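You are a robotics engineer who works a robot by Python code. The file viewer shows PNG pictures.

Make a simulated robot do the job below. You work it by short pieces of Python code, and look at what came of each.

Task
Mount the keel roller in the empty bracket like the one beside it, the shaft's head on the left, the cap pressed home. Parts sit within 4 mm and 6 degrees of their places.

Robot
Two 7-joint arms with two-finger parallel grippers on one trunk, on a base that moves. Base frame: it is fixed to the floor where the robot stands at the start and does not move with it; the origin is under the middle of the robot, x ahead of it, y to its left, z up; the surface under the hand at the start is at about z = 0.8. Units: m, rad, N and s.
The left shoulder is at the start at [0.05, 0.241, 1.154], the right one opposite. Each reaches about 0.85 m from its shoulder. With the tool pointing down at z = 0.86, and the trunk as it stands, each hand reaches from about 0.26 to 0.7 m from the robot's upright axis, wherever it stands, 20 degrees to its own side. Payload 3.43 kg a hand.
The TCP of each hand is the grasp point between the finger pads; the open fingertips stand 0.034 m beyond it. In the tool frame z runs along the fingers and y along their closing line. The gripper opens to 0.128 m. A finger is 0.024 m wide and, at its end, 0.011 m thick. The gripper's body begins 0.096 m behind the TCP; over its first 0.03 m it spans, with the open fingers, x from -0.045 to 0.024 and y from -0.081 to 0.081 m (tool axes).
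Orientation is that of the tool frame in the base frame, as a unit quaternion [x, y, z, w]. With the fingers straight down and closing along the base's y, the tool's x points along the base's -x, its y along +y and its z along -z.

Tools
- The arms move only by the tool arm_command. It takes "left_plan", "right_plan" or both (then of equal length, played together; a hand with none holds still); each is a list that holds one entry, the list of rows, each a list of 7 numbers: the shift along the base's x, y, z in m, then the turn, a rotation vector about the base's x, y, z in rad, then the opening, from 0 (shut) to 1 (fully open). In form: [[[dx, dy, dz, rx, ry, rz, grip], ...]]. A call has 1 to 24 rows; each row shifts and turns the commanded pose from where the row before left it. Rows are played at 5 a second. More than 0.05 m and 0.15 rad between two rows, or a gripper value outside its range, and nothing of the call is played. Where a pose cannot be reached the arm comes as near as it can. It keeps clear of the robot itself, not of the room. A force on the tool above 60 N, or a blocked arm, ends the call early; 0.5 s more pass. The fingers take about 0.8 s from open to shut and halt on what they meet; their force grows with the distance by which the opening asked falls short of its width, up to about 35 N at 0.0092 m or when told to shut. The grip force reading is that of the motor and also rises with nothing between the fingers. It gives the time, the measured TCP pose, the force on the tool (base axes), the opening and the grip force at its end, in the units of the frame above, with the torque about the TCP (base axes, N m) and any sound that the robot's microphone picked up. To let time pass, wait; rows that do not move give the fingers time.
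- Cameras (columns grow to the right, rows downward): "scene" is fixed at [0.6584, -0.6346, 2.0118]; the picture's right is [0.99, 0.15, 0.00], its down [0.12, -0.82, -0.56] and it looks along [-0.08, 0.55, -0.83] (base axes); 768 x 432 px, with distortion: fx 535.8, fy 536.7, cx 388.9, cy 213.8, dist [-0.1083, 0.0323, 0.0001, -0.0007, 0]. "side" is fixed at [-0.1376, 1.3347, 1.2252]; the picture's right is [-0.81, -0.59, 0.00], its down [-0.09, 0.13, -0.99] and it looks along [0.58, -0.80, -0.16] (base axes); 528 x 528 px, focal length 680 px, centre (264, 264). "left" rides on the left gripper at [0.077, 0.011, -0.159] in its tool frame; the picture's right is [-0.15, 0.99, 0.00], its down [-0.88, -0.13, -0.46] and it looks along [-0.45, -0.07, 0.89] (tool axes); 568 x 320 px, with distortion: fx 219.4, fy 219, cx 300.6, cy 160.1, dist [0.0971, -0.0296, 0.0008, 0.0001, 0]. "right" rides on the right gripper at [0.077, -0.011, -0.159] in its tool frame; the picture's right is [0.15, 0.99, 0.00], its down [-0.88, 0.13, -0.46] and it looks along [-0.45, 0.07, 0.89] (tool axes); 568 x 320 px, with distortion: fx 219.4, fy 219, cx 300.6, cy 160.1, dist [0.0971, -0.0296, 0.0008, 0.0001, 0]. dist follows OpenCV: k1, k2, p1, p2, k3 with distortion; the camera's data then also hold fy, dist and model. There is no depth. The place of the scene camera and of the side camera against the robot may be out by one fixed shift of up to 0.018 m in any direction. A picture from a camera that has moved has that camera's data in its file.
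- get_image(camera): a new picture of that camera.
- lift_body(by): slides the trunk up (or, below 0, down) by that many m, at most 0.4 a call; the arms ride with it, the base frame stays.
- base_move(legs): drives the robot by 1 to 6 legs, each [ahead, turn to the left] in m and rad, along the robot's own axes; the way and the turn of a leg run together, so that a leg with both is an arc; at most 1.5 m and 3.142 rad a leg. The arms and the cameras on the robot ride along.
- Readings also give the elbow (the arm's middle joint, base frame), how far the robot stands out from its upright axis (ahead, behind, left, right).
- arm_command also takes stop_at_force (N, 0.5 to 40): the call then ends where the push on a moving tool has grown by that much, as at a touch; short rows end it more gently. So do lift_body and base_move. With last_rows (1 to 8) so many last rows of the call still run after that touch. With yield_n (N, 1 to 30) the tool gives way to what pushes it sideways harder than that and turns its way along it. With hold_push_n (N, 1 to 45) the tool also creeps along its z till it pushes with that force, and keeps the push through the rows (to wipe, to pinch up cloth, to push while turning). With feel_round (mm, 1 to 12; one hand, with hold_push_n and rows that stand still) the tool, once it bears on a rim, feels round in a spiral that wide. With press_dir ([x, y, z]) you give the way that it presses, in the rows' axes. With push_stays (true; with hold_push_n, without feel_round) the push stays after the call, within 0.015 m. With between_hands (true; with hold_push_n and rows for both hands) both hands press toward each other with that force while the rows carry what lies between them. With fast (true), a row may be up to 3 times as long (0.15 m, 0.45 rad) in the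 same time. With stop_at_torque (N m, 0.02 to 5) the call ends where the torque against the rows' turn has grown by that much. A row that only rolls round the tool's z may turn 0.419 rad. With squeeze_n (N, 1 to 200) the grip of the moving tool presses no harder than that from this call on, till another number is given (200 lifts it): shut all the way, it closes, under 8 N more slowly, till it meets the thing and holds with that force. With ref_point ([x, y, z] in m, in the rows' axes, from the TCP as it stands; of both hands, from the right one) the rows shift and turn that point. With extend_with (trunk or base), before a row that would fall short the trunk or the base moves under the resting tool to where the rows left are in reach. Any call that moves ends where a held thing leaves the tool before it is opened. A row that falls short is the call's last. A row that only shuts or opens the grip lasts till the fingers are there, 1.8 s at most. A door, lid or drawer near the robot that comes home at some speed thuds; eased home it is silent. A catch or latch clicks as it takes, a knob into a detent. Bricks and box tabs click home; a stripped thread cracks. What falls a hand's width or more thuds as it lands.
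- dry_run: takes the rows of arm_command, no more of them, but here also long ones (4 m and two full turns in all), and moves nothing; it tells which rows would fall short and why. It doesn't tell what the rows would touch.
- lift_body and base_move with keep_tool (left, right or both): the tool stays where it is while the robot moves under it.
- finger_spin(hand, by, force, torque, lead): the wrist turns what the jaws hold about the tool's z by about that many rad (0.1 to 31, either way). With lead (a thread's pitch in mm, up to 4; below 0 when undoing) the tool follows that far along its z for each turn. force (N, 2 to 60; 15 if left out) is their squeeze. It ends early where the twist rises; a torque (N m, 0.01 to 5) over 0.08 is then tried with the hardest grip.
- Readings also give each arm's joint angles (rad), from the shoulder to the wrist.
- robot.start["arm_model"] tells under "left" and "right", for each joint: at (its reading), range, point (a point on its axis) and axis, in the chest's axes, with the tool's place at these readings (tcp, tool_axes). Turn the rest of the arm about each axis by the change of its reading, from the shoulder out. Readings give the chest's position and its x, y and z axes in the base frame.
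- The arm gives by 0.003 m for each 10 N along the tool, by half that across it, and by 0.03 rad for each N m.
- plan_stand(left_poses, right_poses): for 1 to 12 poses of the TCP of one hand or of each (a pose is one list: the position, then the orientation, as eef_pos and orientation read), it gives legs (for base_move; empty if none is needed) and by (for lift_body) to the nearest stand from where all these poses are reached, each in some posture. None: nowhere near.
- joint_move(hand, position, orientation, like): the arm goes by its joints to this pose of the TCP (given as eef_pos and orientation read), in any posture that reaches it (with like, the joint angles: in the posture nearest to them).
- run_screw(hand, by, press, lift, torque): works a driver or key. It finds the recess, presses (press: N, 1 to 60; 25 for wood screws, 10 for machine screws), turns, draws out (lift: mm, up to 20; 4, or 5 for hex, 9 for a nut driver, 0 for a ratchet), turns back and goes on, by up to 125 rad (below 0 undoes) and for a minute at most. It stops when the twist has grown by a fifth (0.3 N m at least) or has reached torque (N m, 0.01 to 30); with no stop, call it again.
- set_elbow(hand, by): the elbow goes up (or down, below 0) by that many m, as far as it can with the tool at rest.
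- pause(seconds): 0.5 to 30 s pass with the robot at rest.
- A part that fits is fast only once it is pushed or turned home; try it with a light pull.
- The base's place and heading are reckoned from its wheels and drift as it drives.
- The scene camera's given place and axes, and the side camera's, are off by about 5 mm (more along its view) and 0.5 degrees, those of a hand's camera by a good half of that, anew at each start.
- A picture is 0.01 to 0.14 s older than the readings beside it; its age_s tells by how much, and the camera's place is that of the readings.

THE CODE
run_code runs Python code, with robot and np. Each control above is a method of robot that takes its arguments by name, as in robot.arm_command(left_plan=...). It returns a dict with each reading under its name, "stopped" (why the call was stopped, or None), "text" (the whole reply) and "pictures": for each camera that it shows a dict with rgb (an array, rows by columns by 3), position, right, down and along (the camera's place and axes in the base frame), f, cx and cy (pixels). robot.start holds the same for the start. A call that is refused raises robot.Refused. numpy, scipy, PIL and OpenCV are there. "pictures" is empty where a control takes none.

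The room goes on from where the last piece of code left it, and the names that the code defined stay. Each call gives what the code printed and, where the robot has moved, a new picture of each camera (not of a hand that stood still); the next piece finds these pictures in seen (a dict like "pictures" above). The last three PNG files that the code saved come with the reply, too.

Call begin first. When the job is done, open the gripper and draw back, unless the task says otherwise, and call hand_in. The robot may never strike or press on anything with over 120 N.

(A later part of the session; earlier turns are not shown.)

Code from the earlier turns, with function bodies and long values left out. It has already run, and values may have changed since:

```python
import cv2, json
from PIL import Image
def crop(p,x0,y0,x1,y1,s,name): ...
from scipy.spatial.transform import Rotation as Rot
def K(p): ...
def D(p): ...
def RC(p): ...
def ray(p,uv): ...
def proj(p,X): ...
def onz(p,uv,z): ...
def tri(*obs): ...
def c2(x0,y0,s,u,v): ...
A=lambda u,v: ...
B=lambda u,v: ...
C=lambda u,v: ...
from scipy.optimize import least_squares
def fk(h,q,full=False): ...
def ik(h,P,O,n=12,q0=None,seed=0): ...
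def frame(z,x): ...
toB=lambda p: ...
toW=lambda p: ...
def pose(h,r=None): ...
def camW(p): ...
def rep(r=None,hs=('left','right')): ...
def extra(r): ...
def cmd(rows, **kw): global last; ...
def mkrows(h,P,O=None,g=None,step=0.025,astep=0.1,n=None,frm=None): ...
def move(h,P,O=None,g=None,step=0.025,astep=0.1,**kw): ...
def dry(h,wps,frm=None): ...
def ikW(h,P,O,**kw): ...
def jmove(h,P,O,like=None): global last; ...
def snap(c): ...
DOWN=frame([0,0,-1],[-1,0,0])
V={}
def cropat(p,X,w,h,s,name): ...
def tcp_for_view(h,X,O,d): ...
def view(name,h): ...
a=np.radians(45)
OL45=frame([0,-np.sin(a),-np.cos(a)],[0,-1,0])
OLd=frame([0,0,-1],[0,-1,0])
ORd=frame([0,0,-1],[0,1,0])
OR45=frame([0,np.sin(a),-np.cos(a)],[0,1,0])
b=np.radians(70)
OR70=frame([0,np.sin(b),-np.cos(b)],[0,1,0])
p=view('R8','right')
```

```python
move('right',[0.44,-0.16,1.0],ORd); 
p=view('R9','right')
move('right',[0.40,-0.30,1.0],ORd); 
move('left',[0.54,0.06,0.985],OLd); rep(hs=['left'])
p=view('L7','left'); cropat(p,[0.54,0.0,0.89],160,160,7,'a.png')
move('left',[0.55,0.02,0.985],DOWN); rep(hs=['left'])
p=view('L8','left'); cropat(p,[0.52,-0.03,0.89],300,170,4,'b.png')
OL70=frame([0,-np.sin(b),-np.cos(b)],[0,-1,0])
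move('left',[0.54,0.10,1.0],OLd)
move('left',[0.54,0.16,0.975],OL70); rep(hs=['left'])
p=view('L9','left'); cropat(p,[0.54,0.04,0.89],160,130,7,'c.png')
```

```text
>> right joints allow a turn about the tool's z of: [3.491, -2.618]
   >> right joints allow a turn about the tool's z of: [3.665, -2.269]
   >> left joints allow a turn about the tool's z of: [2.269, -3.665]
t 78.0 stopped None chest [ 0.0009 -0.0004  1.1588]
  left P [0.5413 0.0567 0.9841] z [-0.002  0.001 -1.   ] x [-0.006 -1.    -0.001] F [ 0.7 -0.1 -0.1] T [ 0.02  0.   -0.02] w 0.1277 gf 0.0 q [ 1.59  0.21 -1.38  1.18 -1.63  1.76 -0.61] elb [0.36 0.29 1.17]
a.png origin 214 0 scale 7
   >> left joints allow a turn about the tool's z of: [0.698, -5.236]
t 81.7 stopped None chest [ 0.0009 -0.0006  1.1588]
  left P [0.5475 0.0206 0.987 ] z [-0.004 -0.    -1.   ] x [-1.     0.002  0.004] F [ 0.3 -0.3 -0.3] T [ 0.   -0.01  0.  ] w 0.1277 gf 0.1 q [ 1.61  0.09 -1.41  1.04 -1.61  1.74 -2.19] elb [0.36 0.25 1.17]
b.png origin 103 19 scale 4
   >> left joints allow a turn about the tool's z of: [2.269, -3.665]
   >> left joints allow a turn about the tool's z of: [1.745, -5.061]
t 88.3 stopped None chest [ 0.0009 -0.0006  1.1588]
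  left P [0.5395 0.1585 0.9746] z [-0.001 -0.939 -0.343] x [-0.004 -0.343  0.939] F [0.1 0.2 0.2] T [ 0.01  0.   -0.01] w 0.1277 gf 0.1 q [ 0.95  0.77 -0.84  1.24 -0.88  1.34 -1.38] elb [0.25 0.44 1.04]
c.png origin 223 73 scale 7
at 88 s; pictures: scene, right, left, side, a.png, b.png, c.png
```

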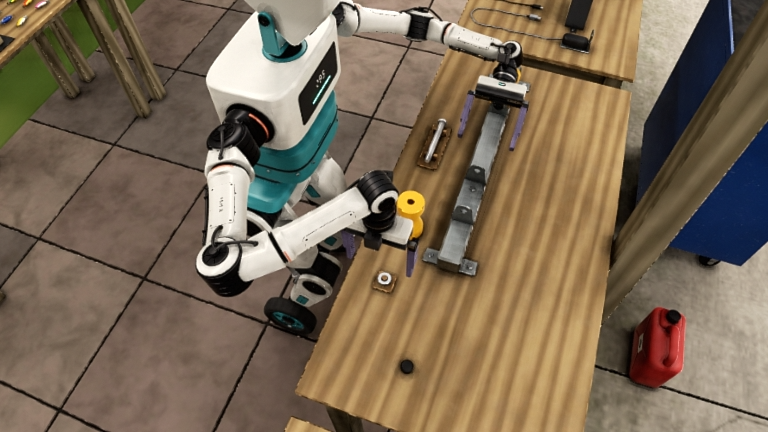

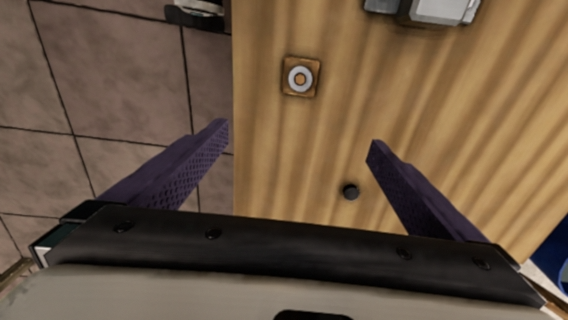

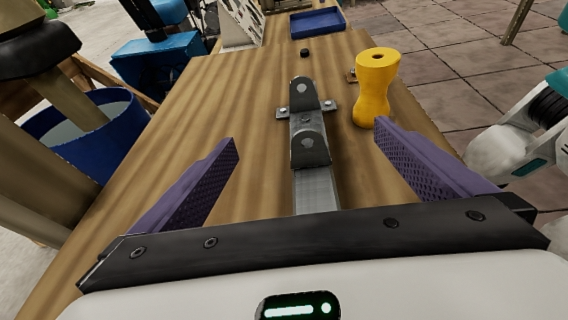

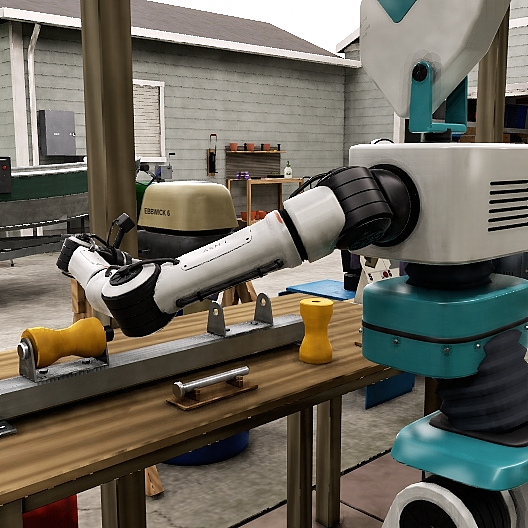

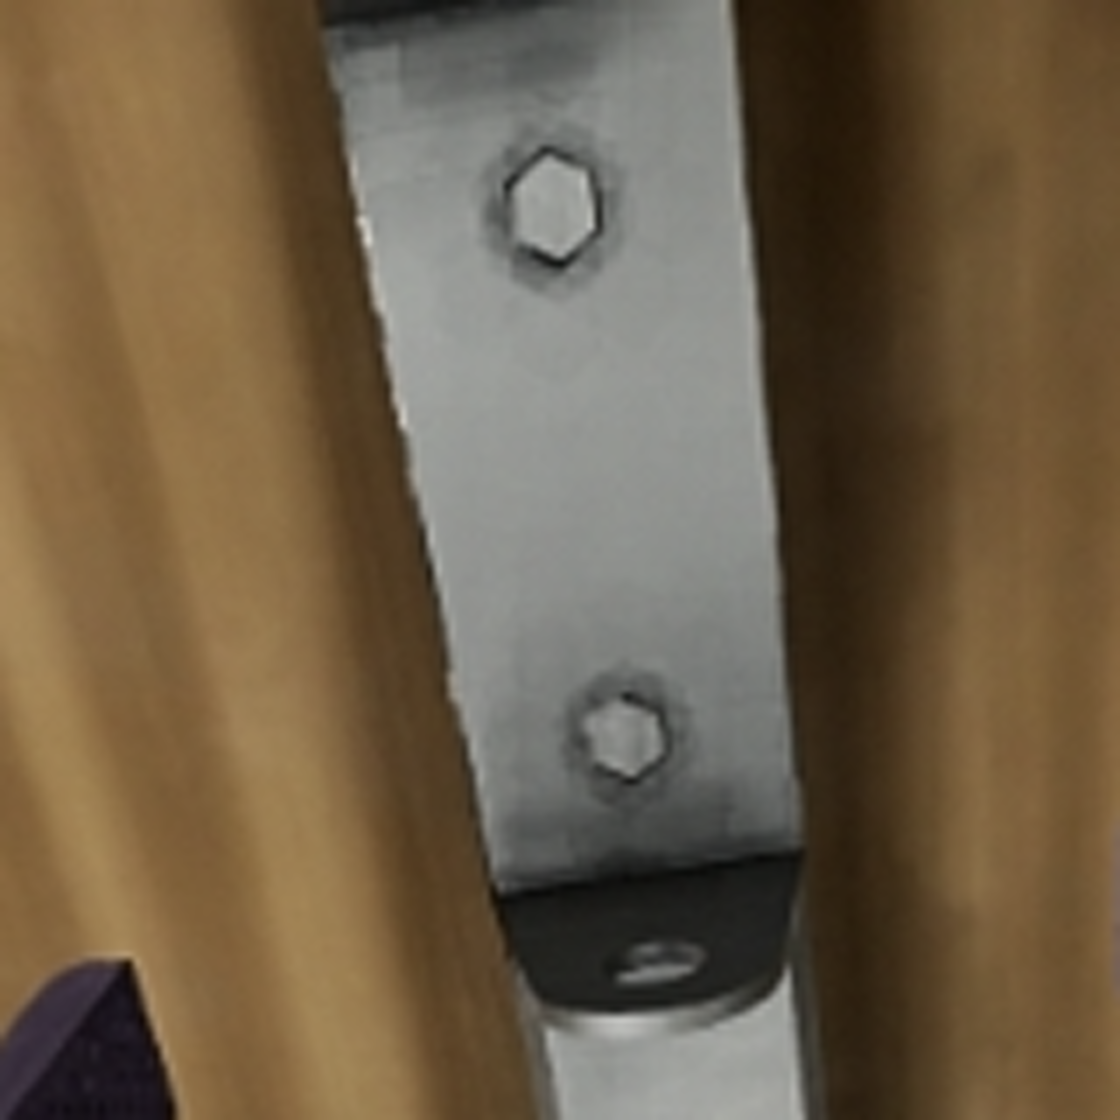

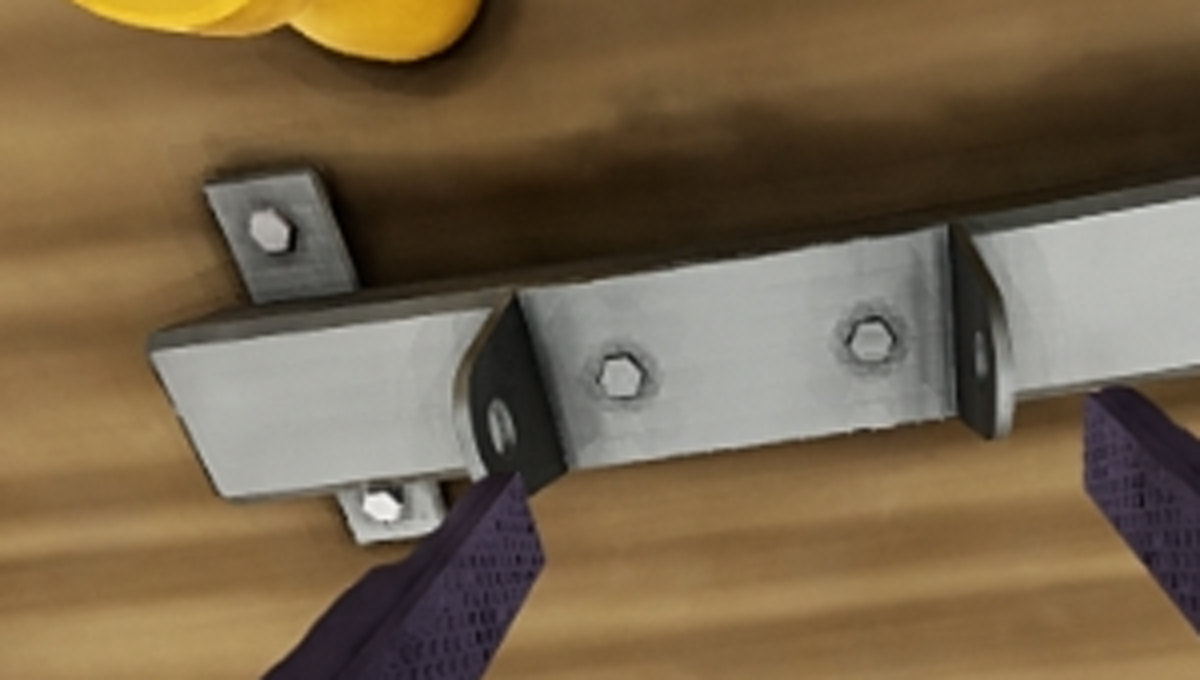

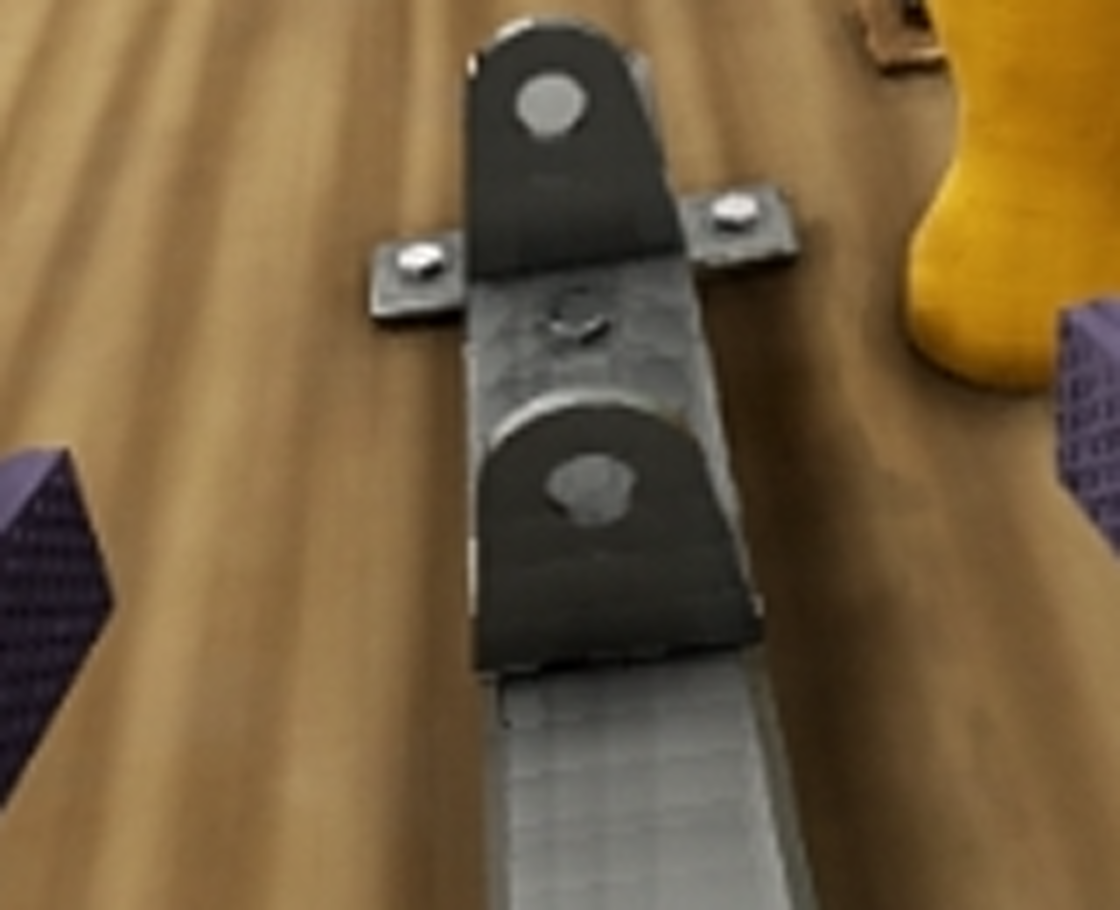

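```python
OBS=[]
def add(vn,x0,y0,s,**pts):
    for k,uv in pts.items(): OBS.append((vn,k,np.array(c2(x0,y0,s,*uv))))
add('L4',213,0,7,bR=(567,156),fF=(356,27),HLo=(598,450))
add('L7',214,0,7,bR=(553,205),bL=(625,738),HLi=(657,962))
add('L8',103,19,4,bR=(621,377),bL=(870,340),fN=(271,231),fF=(381,505),HRi=(501,424),HLi=(982,355))
add('L9',223,73,7,HLo=(591,489),HRi=(550,104),fN=(735,208),fF=(420,258))
add('R5',229,5,7,HRo=(543,545),bL=(568,220))
add('R6',218,49,7,HRo=(553,486),HLi=(589,107))
add('R7',226,15,7,bL=(598,233),bR=(521,728),HRi=(491,952),fN=(240,1097))
add('R8',126,0,4,bR=(586,375),bL=(851,413),fN=(228,101),fF=(260,439),HRi=(464,380),HLi=(977,460))
add('R1',261,47,9,W=(369,402)); add('R3',262,35,9,W=(401,447)); add('R4',250,53,9,W=(442,428))
def corr(p,x):
    # x: camera-frame shift(3), rotvec(3)
    q=dict(p); R=RC(p); q['position']=p['position']+R@x[:3]; R2=R@Rot.from_rotvec(x[3:6]).as_matrix()
    q['right'],q['down'],q['along']=R2.T; return q
names=['bR','bL','fN','fF','HLo','HRo','W']
init=dict(bR=[.54,-.03,.86],bL=[.54,.05,.86],fN=[.49,-.14,.81],fF=[.59,-.14,.81],HLo=[.54,.079,.907],HRo=[.54,-.061,.907],W=[.398,-.26,.82])
def pts(x):
    d={n:x[12+3*i:15+3*i] for i,n in enumerate(names)}
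    d['HLi']=d['HLo']-[0,.004,0]; d['HRi']=d['HRo']+[0,.004,0]; return d
def res(x,show=False):
    d=pts(x); r=[]
    for vn,k,uv in OBS:
        p=V[vn]; e=proj(corr(p,x[:6] if p['hand']=='left' else x[6:12]),d[k])[0]-uv; r+=list(e/0.4)
        if show: print(vn,k,e.round(2))
    r+=list(x[:12]/np.tile([.003]*3+[.005]*3,2)); return np.array(r)
x0=np.r_[np.zeros(12),np.concatenate([init[n] for n in names])]
sol=least_squares(res,x0,x_scale=0.001); res(sol.x,True)
print(sol.x[:6],sol.x[6:12]); 
cov=np.linalg.inv(sol.jac.T@sol.jac); print(np.sqrt(np.diag(cov))[:12])
for k,v in pts(sol.x).items(): print(k,v)
HE={'left':sol.x[:6].copy(),'right':sol.x[6:12].copy()}
def cc(p): return corr(p,HE[p['hand']])
for vn,o,uvs in [('L9',(223,73,7),[(65,449),(116,603),(1060,311),(1059,470)]),('R6',(218,49,7),[(70,490),(73,662),(1082,634),(1034,785)])]:
    p=V[vn]
    for pp in (p,cc(p)):
        out=[]
        for uv in uvs:
            oo,d=ray(pp,c2(*o,*uv)); oo=p['O'].T@(oo-p['P']); d=p['O'].T@d; out.append(oo+d*(0.034-oo[2])/d[2])
        print(vn,np.array(out)[:,:2].ravel())
```

```text
L4 bR [-0.34 -0.07]
L4 fF [ 0.03 -0.09]
L4 HLo [0.04 0.14]
L7 bR [-0.25 -0.08]
L7 bL [ 0.34 -0.26]
L7 HLi [ 0.1  -0.44]
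L8 bR [ 0.09 -0.29]
L8 bL [ 0.45 -0.19]
L8 fN [ 0.15 -0.16]
L8 fF [0.31 0.04]
L8 HRi [-0.22  0.15]
L8 HLi [0.18 0.45]
L9 HLo [-0.55  0.33]
L9 HRi [-0.04  0.55]
L9 fN [-0.25  0.03]
L9 fF [-0.17  0.04]
R5 HRo [-0.03  0.5 ]
R5 bL [0.74 0.03]
R6 HRo [-0.83 -0.63]
R6 HLi [-0.45 -0.63]
R7 bL [-0.06  0.28]
R7 bR [0.09 0.34]
R7 HRi [0.07 0.19]
R7 fN [0.11 0.48]
R8 bR [ 0.47 -0.36]
R8 bL [ 0.08 -0.08]
R8 fN [ 0.17 -0.16]
R8 fF [-0.19 -0.19]
R8 HRi [0.19 0.53]
R8 HLi [-0.13 -0.44]
R1 W [ 0.1  -0.04]
R3 W [-0.1   0.25]
R4 W [-0.15 -0.15]
[-0.0003  0.0022  0.0001 -0.0027 -0.0036  0.0001] [-0.0001  0.0004  0.0026  0.0031  0.0024  0.0043]
[0.0007 0.0008 0.0009 0.0026 0.0021 0.0024 0.0007 0.0008 0.0011 0.0027 0.0025 0.0027]
bR [ 0.5381 -0.0343  0.8688]
bL [0.5381 0.0459 0.8692]
fN [ 0.4854 -0.1539  0.8134]
fF [ 0.5901 -0.1559  0.8119]
HLo [0.5374 0.0764 0.9112]
HRo [ 0.537  -0.0648  0.9104]
W [ 0.3975 -0.264   0.8216]
HLi [0.5374 0.0724 0.9112]
HRi [ 0.537  -0.0608  0.9104]
L9 [ 0.0146 -0.0618 -0.0086 -0.0615  0.014   0.0684 -0.0079  0.0685]
L9 [ 0.0119 -0.0637 -0.0115 -0.0635  0.0112  0.0672 -0.0108  0.0673]
R6 [ 0.0122 -0.0677 -0.0116 -0.0674  0.0122  0.0651 -0.0106  0.0653]
R6 [ 0.0124 -0.0663 -0.0111 -0.0661  0.0118  0.0649 -0.0107  0.065 ]
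at 88 s; pictures: none, as the robot has not moved
```

```python
def onplane(p,uv,X,n):
    o,d=ray(p,uv); n=np.array(n,float); return o+d*((np.array(X)-o)@n)/(d@n)
def circ(c,ax,r,n=72):
    ax=np.array(ax,float);ax/=np.linalg.norm(ax); e1=np.cross(ax,[0.3,0.5,0.81]);e1/=np.linalg.norm(e1);e2=np.cross(ax,e1)
    t=np.linspace(0,2*np.pi,n); return np.array(c)+r*(np.outer(np.cos(t),e1)+np.outer(np.sin(t),e2))
def over(p,X,w,h,s,curves=(),name=None,gamma=1.0,dots=True):
    u,v=proj(p,X)[0]; H,W=p['rgb'].shape[:2]
    x0=int(np.clip(u-w/2,0,W-w)); y0=int(np.clip(v-h/2,0,H-h))
    c=cv2.resize(np.ascontiguousarray(p['rgb'][y0:y0+h,x0:x0+w]),None,fx=s,fy=s,interpolation=cv2.INTER_CUBIC)
    if gamma!=1: c=(255*(c/255.)**gamma).astype(np.uint8)
    cols=[(255,0,0),(0,255,0),(0,160,255),(255,0,255),(0,255,255),(255,255,255)]
    for i,cv in enumerate(curves):
        q=(proj(p,cv)-[x0,y0]+.5)*s-.5
        for a_ in q:
            if np.all(np.abs(a_)<1e4): cv2.circle(c,(int(round(a_[0])),int(round(a_[1]))),1,cols[i%6],-1)
    print('crop',name,(x0,y0,s))
    if name: Image.fromarray(c).save(name)
    return c
PT=pts(sol.x)
X=[0.405,-0.091,0.925]
ims=[over(cc(V[k]),X,110,110,5) for k in('R5','R9','L9')]
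Image.fromarray(np.hstack(ims)).save('a.png')
ims=[over(cc(V['L9']),PT['HLo'],40,40,14,[circ(PT['HLo'],[0,1,0],0.009,24)]),over(cc(V['L9']),PT['HRi'],40,40,14,[circ(PT['HRi'],[0,1,0],0.009,24)]),over(cc(V['R4']),PT['W'],40,40,14,[circ(PT['W'],[0,0,1],0.009,24),circ(PT['W'],[0,0,1],0.0175,24)])]
Image.fromarray(np.hstack(ims)).save('b.png')
p=cc(V['L6'])
for uv in [(205,362),(985,248),(1030,240),(337,262),(372,416),(836,185),(845,345)]: print(onz(p,c2(203,40,6,*uv),0.83))
p=cc(V['L5'])
for uv in [(400,10),(503,0),(513,740),(592,735),(458,637),(611,612)]: print(onz(p,c2(212,0,6,*uv),0.83))
```

```text
crop None (115, 18, 5)
crop None (218, 0, 5)
crop None (322, 1, 5)
crop None (286, 122, 14)
crop None (281, 67, 14)
crop None (278, 79, 14)
[0.3882 0.1247 0.83  ]
[0.3901 0.2832 0.83  ]
[0.3901 0.2918 0.83  ]
[0.3731 0.1562 0.83  ]
[0.4039 0.156  0.83  ]
[0.374 0.255 0.83 ]
[0.4043 0.2552 0.83  ]
[0.3929 0.1598 0.83  ]
[0.3767 0.1609 0.83  ]
[0.394  0.2786 0.83  ]
[0.3779 0.2799 0.83  ]
[0.4014 0.2565 0.83  ]
[0.3711 0.2562 0.83  ]
at 88 s; pictures: a.png, b.png
```

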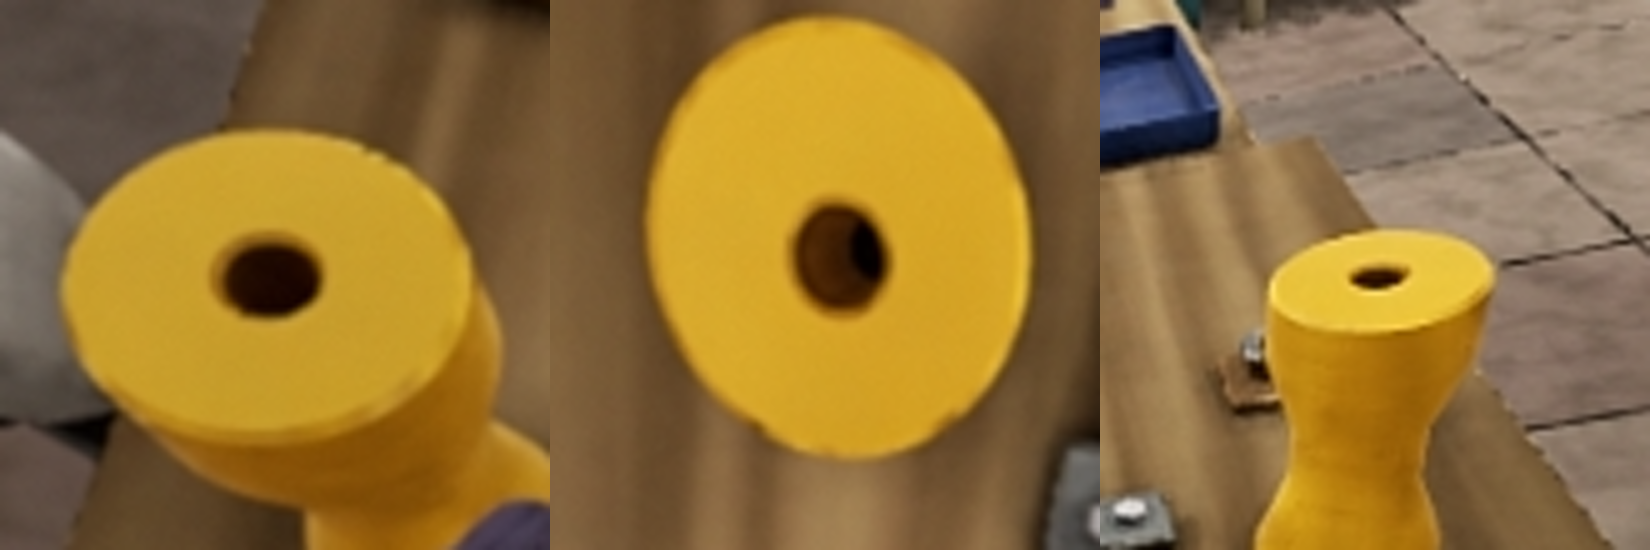

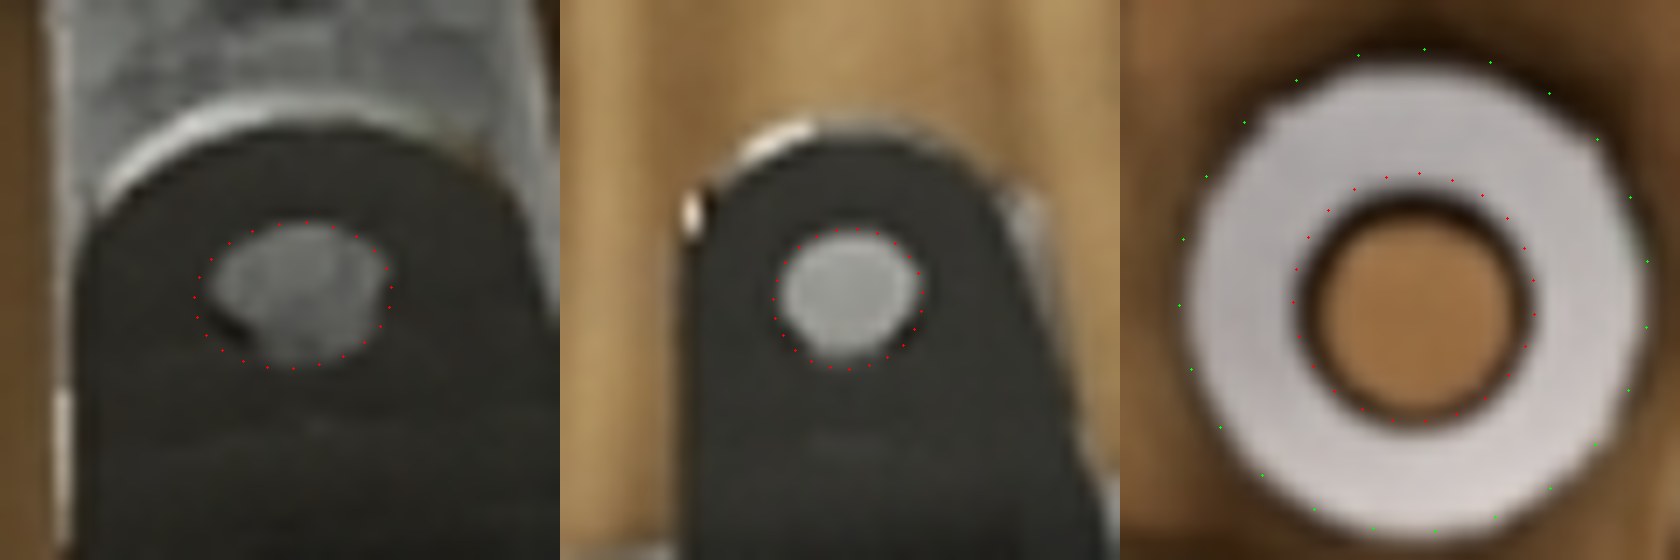

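```python
add('R5',115,18,5,RT=(267,276)); add('R9',218,0,5,RT=(841-550,257)); add('L9',322,1,5,RT=(1379-1100,276))
add('L6',203,40,6,pN=(836,187),pF=(845,346)); add('L5',212,0,6,pF=(458,637),pN=(611,613))
TIPS=[('L9',c2(223,73,7,*uv),s) for uv,s in zip([(65,449),(116,603),(1060,311),(1059,470)],[(1,-1),(-1,-1),(1,1),(-1,1)])]+\
     [('L8',c2(103,19,4,*uv),s) for uv,s in zip([(518,470),(546,557),(1087,394),(1085,487)],[(1,-1),(-1,-1),(1,1),(-1,1)])]+\
     [('R6',c2(218,49,7,*uv),s) for uv,s in zip([(70,490),(73,662),(1082,634),(1034,785)],[(1,-1),(-1,-1),(1,1),(-1,1)])]+\
     [('R8',c2(126,0,4,*uv),s) for uv,s in zip([(409,480),(410,573),(984,561),(961,645)],[(1,-1),(-1,-1),(1,1),(-1,1)])]
names=['bR','bL','fN','fF','HLo','HRo','W','RT','pN','pF']
init.update(RT=[.405,-.091,.925],pN=[.373,.255,.83],pF=[.403,.255,.83])
vns=sorted(set(o[0] for o in OBS))
def res2(x,show=False):
    d=pts(x); r=[]; n0=12+3*len(names); tip=x[n0:n0+3]; dv=x[n0+3:].reshape(-1,6)
    cam={vn:corr(corr(V[vn],x[:6] if V[vn]['hand']=='left' else x[6:12]),dv[i]) for i,vn in enumerate(vns)}
    for vn,k,uv in OBS:
        e=proj(cam[vn],d[k])[0]-uv; r+=list(e/0.3)
        if show and np.abs(e).max()>0.4: print(vn,k,e.round(2))
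    for vn,uv,s in TIPS:
        p=V[vn]; X=p['P']+p['O']@[s[0]*(.012+tip[0]),s[1]*(p['w']/2+tip[1]),.034+tip[2]]
        e=proj(corr(p,x[:6] if p['hand']=='left' else x[6:12]),X)[0]-uv; r+=list(e/0.4)
        if show and np.abs(e).max()>0.4: print('tip',vn,s,e.round(2))
    r+=list(x[:12]/np.tile([.003]*3+[.005]*3,2)); r+=list(tip/[.002,.002,.001]); r+=list((dv/([.0006]*3+[.001]*3)).ravel())
    if show:
        print('tip',tip)
        for i,vn in enumerate(vns): print(vn,RC(V[vn])@dv[i,:3],dv[i,3:])
    return np.array(r)
x0=np.r_[np.zeros(12),np.concatenate([init[n] for n in names]),np.zeros(3+6*len(vns))]
sol=least_squares(res2,x0,x_scale=0.001); res2(sol.x,True)
print(sol.x[:6],sol.x[6:12],sol.cost)
PT=pts(sol.x)
for k,v in PT.items(): print(k,v)
HE={'left':sol.x[:6].copy(),'right':sol.x[6:12].copy()}
```

```text
L8 HLi [0.18 0.48]
R8 HRi [0.01 0.57]
tip L9 (1, -1) [0.11 1.04]
tip L9 (-1, -1) [-0.45  0.35]
tip L9 (1, 1) [-0.43  0.56]
tip L9 (-1, 1) [-0.5   1.12]
tip L8 (-1, -1) [-0.22 -0.54]
tip L8 (1, 1) [ 0.05 -1.19]
tip L8 (-1, 1) [ 0.19 -1.01]
tip R6 (1, -1) [0.7  1.66]
tip R6 (-1, -1) [0.39 0.75]
tip R6 (1, 1) [0.8  1.29]
tip R6 (-1, 1) [0.64 1.28]
tip R8 (1, -1) [-0.64 -1.23]
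tip R8 (-1, -1) [-0.58 -0.83]
tip R8 (1, 1) [-0.14 -1.93]
tip R8 (-1, 1) [-1.23 -1.32]
tip [-0.0008  0.0009 -0.0003]
L4 [-0.0004 -0.      0.0001] [ 0.0001  0.0002 -0.0001]
L5 [-0.0003 -0.0006 -0.0001] [0.0004 0.0001 0.    ]
L6 [0.0003 0.0006 0.0001] [-0.0001  0.0004  0.0002]
L7 [-0.0007 -0.0005 -0.0003] [ 0.0004  0.0005 -0.0001]
L8 [0.0006 0.0008 0.0002] [-0.0002  0.0008  0.0005]
L9 [ 0.0001  0.0002 -0.0005] [-0.0006 -0.0004 -0.    ]
R1 [-0.0001  0.0001 -0.    ] [0.     0.0001 0.    ]
R3 [ 0.0001 -0.0001  0.    ] [-0.0001  0.      0.    ]
R4 [ 0.  0. -0.] [ 0. -0. -0.]
R5 [ 0.0007  0.0004 -0.0003] [-0.      0.0008  0.0006]
R6 [-0.0003  0.0003  0.0004] [ 0.0003 -0.0001  0.    ]
R7 [ 0.0005 -0.0004  0.0002] [-0.0005  0.0003  0.    ]
R8 [ 0.0003 -0.0001  0.0001] [ 0.0002 -0.0003  0.0001]
R9 [-0.0008 -0.0007  0.0001] [-0.0003 -0.0005 -0.0003]
[-0.0027  0.0024  0.0018 -0.0007  0.0004 -0.0006] [-0.0006 -0.0002  0.005   0.0029  0.0048  0.003 ] 102.97131953675031
bR [ 0.5387 -0.0345  0.8687]
bL [0.5386 0.0451 0.8691]
fN [ 0.4866 -0.1527  0.8142]
fF [ 0.5902 -0.1541  0.813 ]
HLo [0.538  0.0758 0.9107]
HRo [ 0.5375 -0.0645  0.9105]
W [ 0.3974 -0.264   0.8224]
RT [ 0.4067 -0.0915  0.9262]
pN [0.3726 0.2515 0.8468]
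pF [0.4006 0.2516 0.8476]
HLi [0.538  0.0718 0.9107]
HRi [ 0.5375 -0.0605  0.9105]
at 88 s; pictures: none, as the robot has not moved
```

```python
for vn in vns:
    p=V[vn]; print(vn,p['O'].T@(p['position']-p['P']),(p['O'].T@RC(p))[:,2],(p['O'].T@RC(p))[:,0],p['age_s'])
r=robot.get_image(camera='left'); print(r.keys()); print(r['text'])
r=robot.pause(seconds=0.5); print(r['text']); rep(r)
```

```text
L4 [ 0.0785  0.0115 -0.1587] [-0.4495 -0.0687  0.8907] [-0.1443  0.9895  0.0035] 0.032
L5 [ 0.0752  0.0122 -0.1586] [-0.4496 -0.0655  0.8908] [-0.1472  0.9891 -0.0015] 0.019
L6 [ 0.0779  0.0107 -0.1601] [-0.4499 -0.0658  0.8906] [-0.1463  0.9892 -0.0008] 0.039
L7 [ 0.0782  0.0106 -0.1613] [-0.4534 -0.0655  0.8889] [-0.1438  0.9896 -0.0004] 0.026
L8 [ 0.0773  0.0109 -0.159 ] [-0.4514 -0.064   0.89  ] [-0.1441  0.9896 -0.0019] 0.046
L9 [ 0.0784  0.0119 -0.1591] [-0.4492 -0.0654  0.891 ] [-0.1471  0.9891 -0.0016] 0.019
R1 [ 0.0781 -0.0093 -0.1597] [-0.451   0.0694  0.8898] [ 0.1484  0.9889 -0.0019] 0.034
R3 [ 0.0775 -0.011  -0.1588] [-0.4534  0.0671  0.8888] [ 0.145   0.9894 -0.0008] 0.025
R4 [ 0.0769 -0.0127 -0.1588] [-0.4498  0.068   0.8906] [ 0.1446  0.9895 -0.0025] 0.045
R5 [ 0.0764 -0.0116 -0.1599] [-0.4484  0.0652  0.8915] [0.147  0.9891 0.0016] 0.034
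R6 [ 0.0781 -0.0122 -0.1584] [-0.4505  0.0684  0.8902] [ 0.1477  0.989  -0.0013] 0.022
R7 [ 0.0777 -0.0093 -0.159 ] [-0.4513  0.0655  0.89  ] [0.145  0.9894 0.0007] 0.025
R8 [ 0.0771 -0.0107 -0.1599] [-0.4522  0.0666  0.8894] [ 0.1429  0.9897 -0.0015] 0.028
R9 [ 0.079  -0.0098 -0.1596] [-0.4507  0.0657  0.8903] [0.1456 0.9893 0.0007] 0.048
dict_keys(['stopped', 'text', 'taken', 'pictures'])
taken
time: 88.8
left_eef_pos: [0.7713, 0.3508, 0.9745]
left_orientation: [-0.521, 0.632, -0.366, -0.441]
left_wrist_force: [-0.5, -0.3, -0.8]
left_mean force: [-0.26, 0.18, -0.1]
left_wrist_torque: [-0.02, 0.04, -0.01]
left_width: 0.1277
left_grasp_force: 0.0
left_joint angles: [0.955, 0.768, -0.838, 1.243, -0.883, 1.344, -1.379]
left_elbow: [0.5388, 0.687, 1.0368]
right_eef_pos: [0.5511, -0.074, 1.0004]
right_orientation: [0.773, 0.634, -0.002, -0.001]
right_wrist_force: [0.2, 0.0, 1.0]
right_mean force: [0.08, -0.26, 0.03]
right_wrist_torque: [0.01, 0.0, 0.03]
right_width: 0.128
right_grasp_force: 0.0
right_joint angles: [1.808, 1.141, -1.597, 1.993, -1.401, 1.705, -0.696]
right_elbow: [0.3087, -0.2477, 1.1917]
trunk travel left (down, up): [-0.33, 0.071]
robot x, y, heading: [0.2085, 0.2957, -0.183]
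stands out: [0.621, 0.28, 0.517, 0.577]
chest position: [0.2127, 0.2956, 1.1588]
chest axes: [[0.983, -0.1836, 0.0], [0.1836, 0.983, 0.0], [0.0, 0.0, 1.0]]
t 88.8 stopped None chest [ 0.0009 -0.0006  1.1588]
  left P [0.5393 0.1583 0.9745] z [-0.    -0.939 -0.343] x [-0.003 -0.343  0.939] F [-0.4 -0.4 -0.8] T [-0.03  0.04 -0.01] w 0.1277 gf 0.0 q [ 0.96  0.77 -0.84  1.24 -0.88  1.34 -1.38] elb [0.25 0.44 1.04]
  right P [ 0.4026 -0.3003  1.0004] z [-0.004 -0.002 -1.   ] x [ 0.008  1.    -0.002] F [0.2 0.  1. ] T [0.01 0.   0.03] w 0.128 gf 0.0 q [ 1.81  1.14 -1.6   1.99 -1.4   1.7  -0.7 ] elb [ 0.2  -0.52  1.19]
at 89 s; pictures: scene, side
```

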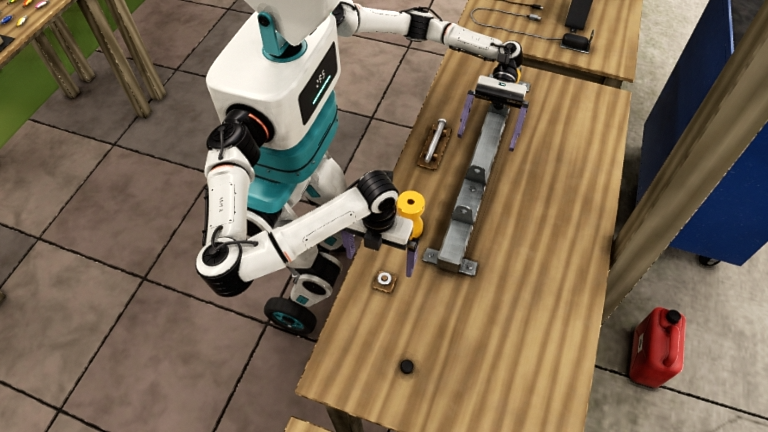

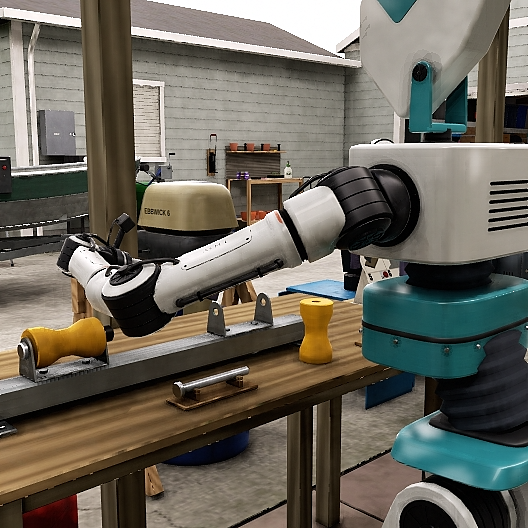

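```python
CR={'left':np.array([[-0.145,0.9894,0],[-0.881,-0.1291,-0.4553],[-0.4506,-0.066,0.8903]]).T,'right':np.array([[0.145,0.9894,0],[-0.881,0.1291,-0.4553],[-0.4506,0.066,0.8903]]).T}
for h in CR:
    u_,s_,vt=np.linalg.svd(CR[h]); CR[h]=u_@vt
CAMT={'left':np.array([0.0774,0.0112,-0.1593]),'right':np.array([0.0774,-0.0112,-0.1593])}
def camfrom(p,P,O):
    q=dict(p); q['position']=P+O@CAMT[p['hand']]; q['right'],q['down'],q['along']=(O@CR[p['hand']]).T; return q
def blend(p,w):
    h=p['hand']; Oc=RC(p)@CR[h].T; Pc=p['position']-Oc@CAMT[h]
    O=Rot.from_rotvec(w*Rot.from_matrix(p['O']@Oc.T).as_rotvec()).as_matrix()@Oc
    pos=(1-w)*p['position']+w*(p['P']+p['O']@CAMT[h])
    q=camfrom(p,pos-O@CAMT[h],O); q['P']=pos-O@CAMT[h]; q['O']=O; return q
def toolcam(h): 
    p=dict(V['L9' if h=='left' else 'R6']); return camfrom(p,np.zeros(3),np.eye(3))
def BA(w,sp=.0006,sr=.001,show=False):
    VB={vn:blend(V[vn],w) for vn in vns}
    def f(x,show=False):
        d=pts(x); r=[]; n0=12+3*len(names); tip=x[n0:n0+3]; dv=x[n0+3:].reshape(-1,6)
        he={'left':x[:6],'right':x[6:12]}
        cam={vn:corr(corr(VB[vn],he[V[vn]['hand']]),dv[i]) for i,vn in enumerate(vns)}
        for vn,k,uv in OBS:
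            e=proj(cam[vn],d[k])[0]-uv; r+=list(e/0.3)
        tc={h:corr(toolcam(h),he[h]) for h in he}
        for vn,uv,s in TIPS:
            p=V[vn]; X=[s[0]*(.012+tip[0]),s[1]*(p['w']/2+tip[1]),.034+tip[2]]
            e=proj(tc[p['hand']],X)[0]-uv; r+=list(e/0.4)
            if show and np.abs(e).max()>0.5: print('tip',vn,s,e.round(2))
        r+=list(x[:12]/np.tile([.003]*3+[.005]*3,2)); r+=list(tip/[.002,.002,.001]); r+=list((dv/([sp]*3+[sr]*3)).ravel())
        if show:
            print('tip',tip)
            for i,vn in enumerate(vns): print(vn,RC(V[vn])@dv[i,:3],dv[i,3:])
        return np.array(r)
    s=least_squares(f,x0,x_scale=0.001)
    if show: f(s.x,True)
    print(w,s.cost,s.x[:12]); return s
for w in (0,0.5,1): s=BA(w); print({k:v for k,v in pts(s.x).items() if k[0] in 'HR'})
```

```text
0 34.64654137584681 [-0.0022  0.0017  0.0025 -0.0014 -0.0004 -0.0005 -0.0005 -0.0001  0.0057  0.0036  0.0045  0.0027]
{'HLo': array([0.5378, 0.0755, 0.9107]), 'HRo': array([ 0.5374, -0.0644,  0.9103]), 'RT': array([ 0.4068, -0.0916,  0.926 ]), 'HLi': array([0.5378, 0.0715, 0.9107]), 'HRi': array([ 0.5374, -0.0604,  0.9103])}
0.5 34.12883063443072 [-0.0023  0.0022  0.0022  0.0004  0.0004 -0.0012 -0.0002 -0.      0.0054  0.003   0.0035  0.0029]
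{'HLo': array([0.5377, 0.0755, 0.9101]), 'HRo': array([ 0.5373, -0.0648,  0.91  ]), 'RT': array([ 0.4066, -0.0919,  0.9261]), 'HLi': array([0.5377, 0.0715, 0.9101]), 'HRi': array([ 0.5373, -0.0608,  0.91  ])}
1 42.51185008726708 [-0.0025  0.0027  0.0019  0.0022  0.0011 -0.0019 -0.     -0.      0.005   0.0024  0.0025  0.0032]
{'HLo': array([0.5376, 0.0756, 0.9095]), 'HRo': array([ 0.5372, -0.0651,  0.9096]), 'RT': array([ 0.4064, -0.0922,  0.9261]), 'HLi': array([0.5376, 0.0716, 0.9095]), 'HRi': array([ 0.5372, -0.0611,  0.9096])}
at 89 s; pictures: none, as the robot has not moved
```

```python
from scipy.ndimage import map_coordinates, gaussian_filter1d
s=BA(0.3); PT=pts(s.x); HE={'left':s.x[:6].copy(),'right':s.x[6:12].copy()}
def cc(p):
    return corr(blend(p,0.3),HE[p['hand']])
def rays(p,uv):
    n=cv2.undistortPointsIter(np.array(uv,float).reshape(-1,1,2),K(p),D(p),None,None,(cv2.TERM_CRITERIA_COUNT|cv2.TERM_CRITERIA_EPS,50,1e-10))[:,0]
    d=np.c_[n,np.ones(len(n))]@RC(p).T; return d/np.linalg.norm(d,axis=1)[:,None]
def sil(p,c,ax,prof,ss=6,step=1.5):
    ax=np.array(ax,float)/np.linalg.norm(ax); H,W=p['rgb'].shape[:2]
    rings=[proj(p,circ(np.array(c)+t*ax,ax,r_,90)) for t,r_ in prof]
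    m=np.zeros((H*ss,W*ss),np.uint8)
    for a_,b_ in zip(rings[:-1],rings[1:]):
        q=np.clip((np.vstack([a_,b_])+.5)*ss-.5,-5000,9000)
        cv2.fillConvexPoly(m,cv2.convexHull(np.round(q).astype(np.int32)),1)
    cs=cv2.findContours(m,cv2.RETR_EXTERNAL,cv2.CHAIN_APPROX_NONE)[0]
    if not cs: return np.zeros((0,2)),np.zeros((0,2))
    C_=max(cs,key=len)[:,0].astype(float); C_=gaussian_filter1d(C_,5,axis=0,mode='wrap')
    T=np.roll(C_,-3,0)-np.roll(C_,3,0); N=np.c_[-T[:,1],T[:,0]]; N/=np.linalg.norm(N,axis=1)[:,None]+1e-9
    k=int(step*ss); C_=(C_[::k]+.5)/ss-.5; N=N[::k]
    ok=(C_[:,0]>4)&(C_[:,0]<W-5)&(C_[:,1]>4)&(C_[:,1]<H-5)
    return C_[ok],N[ok]
def edges(p,C_,N,accept,rng=3.5):
    t=np.arange(-rng,rng+.01,.25); im=p['rgb'].astype(float); out=[]
    for c,n in zip(C_,N):
        q=c+np.outer(t,n); col=np.stack([map_coordinates(im[...,k],[q[:,1],q[:,0]],order=1,mode='nearest') for k in range(3)],1)
        ci,co=col[:3].mean(0),col[-3:].mean(0)
        if not accept(ci,co,c): continue
        d=ci-co; f=(col-co)@d/(d@d); g=-np.gradient(gaussian_filter1d(f,1.5)); i=np.argmax(g)
        if i<3 or i>len(t)-4: continue
        lo,hi=max(0,i-4),min(len(t),i+5); w=np.clip(g[lo:hi]-0.5*g[i],0,None)
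        out.append(c+n*(w@t[lo:hi])/w.sum())
    return np.array(out).reshape(-1,2)
def sdf2(t,r_,prof):
    P=np.array([(prof[0][0],-1)]+list(prof)+[(prof[-1][0],-1)]); d=np.full(t.shape,9.)
    for a_,b_ in zip(P[:-1],P[1:]):
        e=b_-a_; k=np.clip(((t-a_[0])*e[0]+(r_-a_[1])*e[1])/(e@e+1e-18),0,1)
        d=np.minimum(d,np.hypot(t-a_[0]-k*e[0],r_-a_[1]-k*e[1]))
    pr=np.array(prof); ins=(t>pr[0,0])&(t<pr[-1,0])&(r_<np.interp(t,pr[:,0],pr[:,1]))
    return np.where(ins,-d,d)
def raymin(o,d,c,ax,prof):
    ax=np.array(ax,float)/np.linalg.norm(ax); c=np.array(c,float)
    Lm=max(abs(prof[0][0]),abs(prof[-1][0]))+max(q[1] for q in prof)
    s0=d@(c-o); half=Lm
    for it in range(3):
        s_=s0[:,None]+np.linspace(-half,half,41)[None]; X=o-c+s_[...,None]*d[:,None]
        t=X@ax; r_=np.linalg.norm(X-t[...,None]*ax,axis=2); f=sdf2(t,r_,prof); i=f.argmin(1); s0=s_[np.arange(len(i)),i]; half/=12
    return f.min(1)/s0
def isyel(c): return c[0]>70 and c[2]<0.36*c[0] and c[1]>0.5*c[0]
def ispurp(c): return c[2]>c[1]*1.12 and c[2]>25
def acc_roller(ci,co,c): return isyel(ci) and not isyel(co) and not ispurp(co) and np.linalg.norm(ci-co)>40
def fit(cams,model,x0,accept,its=3,prior=None,rng=3.5,name=None,show=(120,120,6),gamma=1):
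    x=np.array(x0,float); xi=x.copy()
    for it in range(its):
        E=[]
        for j,p in enumerate(cams):
            C_,N=sil(p,*model(x)); e=edges(p,C_,N,accept[j] if isinstance(accept,list) else accept,rng if it<its-1 else min(rng,2.5)); E.append(e)
        Rr=[rays(p,e) if len(e) else None for p,e in zip(cams,E)]
        def f(x):
            m=model(x); r_=[raymin(p['position'],d,*m)*p['f'] for p,d in zip(cams,Rr) if d is not None]
            if prior is not None: r_.append((x-xi)/np.array(prior))
            return np.concatenate(r_)
        s=least_squares(f,x,loss='cauchy',f_scale=0.5,x_scale=0.001,diff_step=None); x=s.x
    print('n',[len(e) for e in E],'med',np.median(np.abs(s.fun)).round(2),'x',x)
    if name:
        ims=[]
        for p,e in zip(cams,E):
            c,ax,prof=model(x); w,h,sc_=show; mid=np.array(c)+np.array(ax)/np.linalg.norm(ax)*(prof[0][0]+prof[-1][0])/2
            u,v=proj(p,mid)[0]; H,W=p['rgb'].shape[:2]; x0_=int(np.clip(u-w/2,0,W-w)); y0_=int(np.clip(v-h/2,0,H-h))
            im=cv2.resize(np.ascontiguousarray(p['rgb'][y0_:y0_+h,x0_:x0_+w]),None,fx=sc_,fy=sc_,interpolation=cv2.INTER_CUBIC)
            if gamma!=1: im=(255*(im/255.)**gamma).astype(np.uint8)
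            for q in sil(p,c,ax,prof,step=1)[0]: cv2.circle(im,tuple(int(round(a_)) for a_ in (q-[x0_,y0_]+.5)*sc_-.5),1,(0,255,255),-1)
            for q in e: cv2.circle(im,tuple(int(round(a_)) for a_ in (q-[x0_,y0_]+.5)*sc_-.5),2,(255,0,0),-1)
            ims.append(im)
        Image.fromarray(np.hstack(ims)).save(name)
    return x
def rprof(L,R,r_,a_,b_,ch=0.0015): return [(-L/2,R-ch),(-L/2+ch,R),(-a_,R),(-b_,r_),(b_,r_),(a_,R),(L/2-ch,R),(L/2,R-ch)]
x=fit([cc(V[k]) for k in('L1','L3')] if 'hand' in V['L1'] else [corr(V[k],HE['left']) for k in('L1','L3')],lambda x:(x[:3],[0,1,0],rprof(*x[3:])),[.538,.408,.910,.126,.034,.022,.04,.013],acc_roller,its=4,name='a.png',show=(180,110,5))
y=fit([cc(V[k]) for k in('R5','R9','L9','L6')],lambda y:(y[:3],[0,0,1],rprof(y[3],y[4],*x[5:])),[.4067,-.0917,.863,.126,x[4]],acc_roller,its=3,name='b.png',show=(120,120,4))
```

```text
0.3 33.26753148738106 [-0.0023  0.002   0.0023 -0.0003  0.0001 -0.0009 -0.0003 -0.0001  0.0055  0.0032  0.0039  0.0028]
n [262, 250] med 0.2 x [0.5402 0.4151 0.9068 0.1267 0.0353 0.0241 0.0394 0.0117]
n [136, 70, 121, 145] med 0.21 x [ 0.4074 -0.0917  0.8645  0.1256  0.0346]
at 89 s; pictures: a.png, b.png
```

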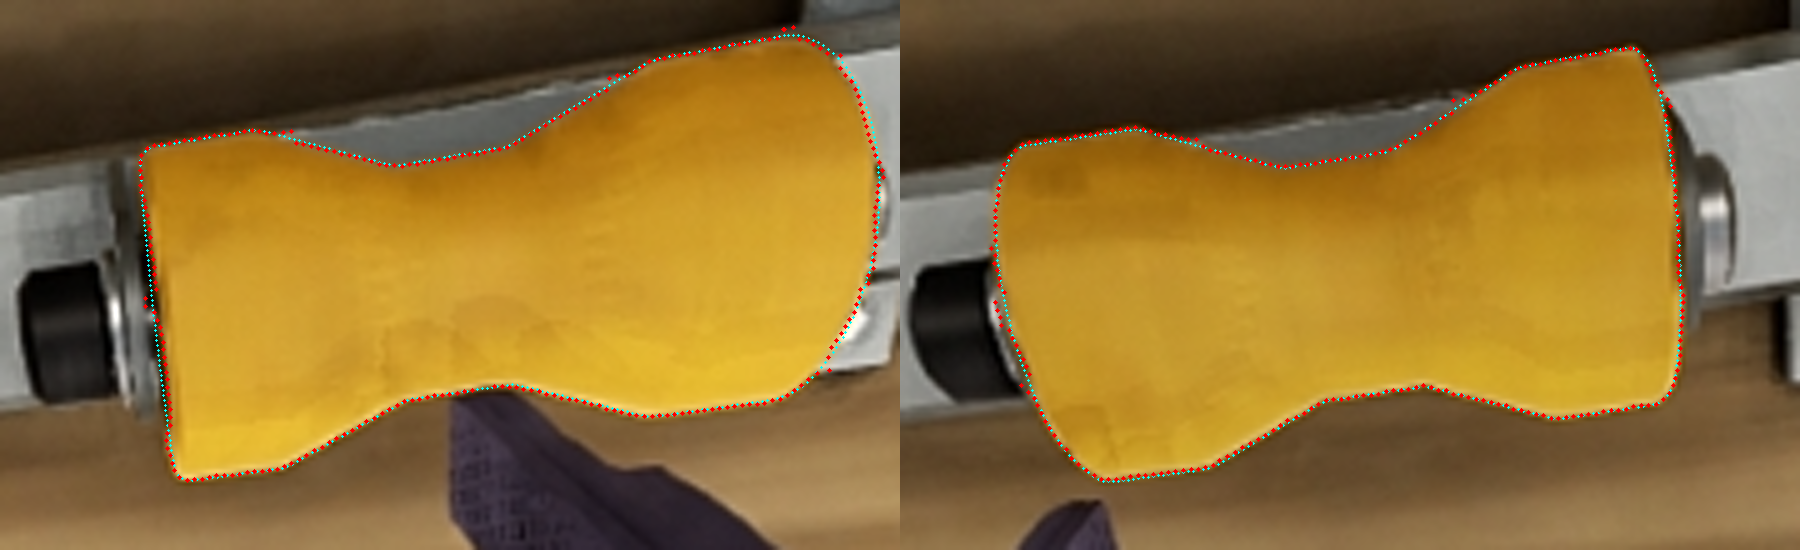

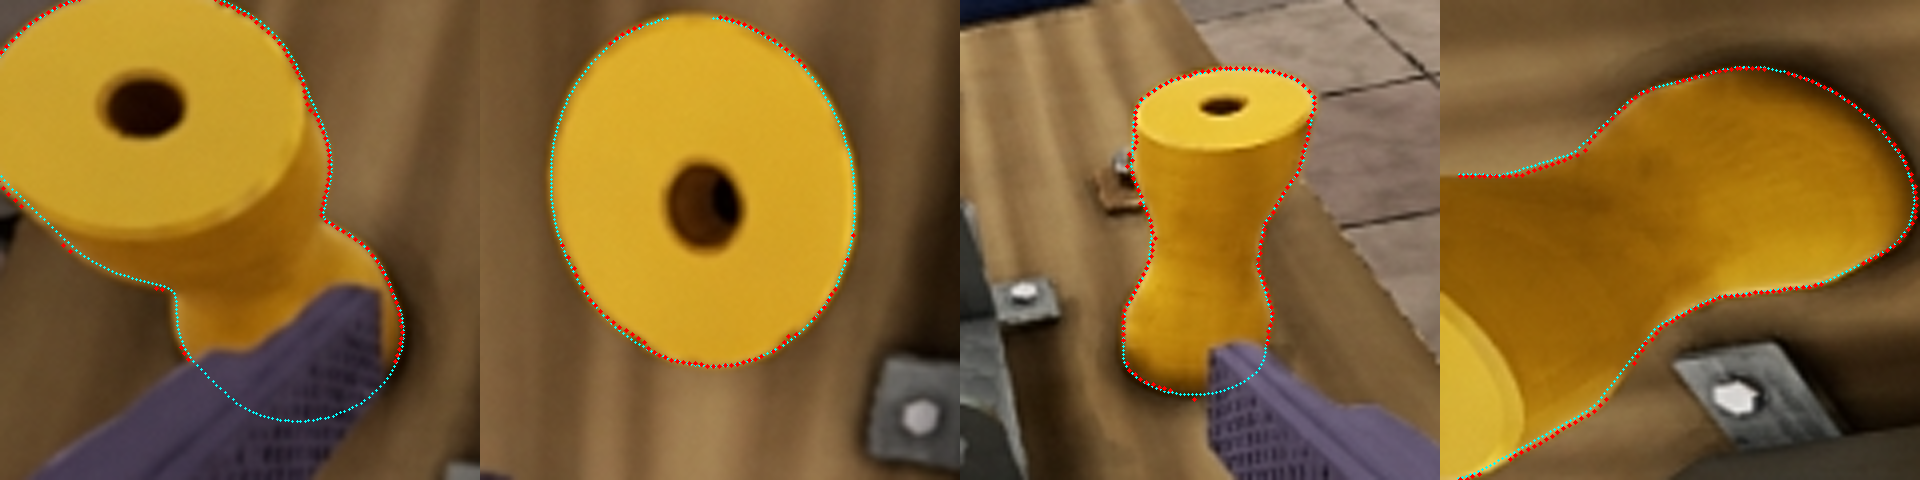

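```python
RP=rprof(.1253,.0346,.0237,.039,.0116)
move('left',[0.42,0.28,1.02],OL45)
ph=np.radians(40); zg=np.array([np.cos(ph),np.sin(ph),0]); OG=frame(zg,[0,0,1])
RC0=np.array([0.4071,-0.0917,0.864]); PG=RC0-0.012*zg
Om=frame(zg*0.7+[0,0,-0.7],[0,0,1])
dry('right',[([0.39,-0.2,1.03],Om),(PG+[0,0,0.13],OG),(PG,OG),(PG+[0,0,0.14],OG),([0.47,-0.03,1.02],frame([0.5,0,-0.866],[0,1,0]))])
for m,q in ikW('right',PG,OG,n=5): print(round(m,2),q.round(2))
```

```text
>> left joints allow a turn about the tool's z of: [1.92, -4.189]
right hand would fall short: row 2, 3, 4, 5 (row 2: joint 4 at its end (1 is at the shoulder); short by 0.108 m and 0.785 rad; another posture of the arm reaches the last pose; with extend_with the robot looks for a place from which the rows are in reach)
0.41 [ 0.23  1.03 -1.24  2.1  -1.65 -0.59 -0.85]
0.41 [ 0.2   1.03 -1.21  2.1  -1.66 -0.57 -0.85]
0.41 [-0.47  0.44 -0.25  2.1  -1.14  0.28 -1.75]
0.41 [-0.49  0.33 -0.17  2.1   1.82 -0.39  1.52]
0.41 [ 0.15  1.02 -1.15  2.1   1.46  0.54  2.3 ]
at 91 s; pictures: scene, left, side
```

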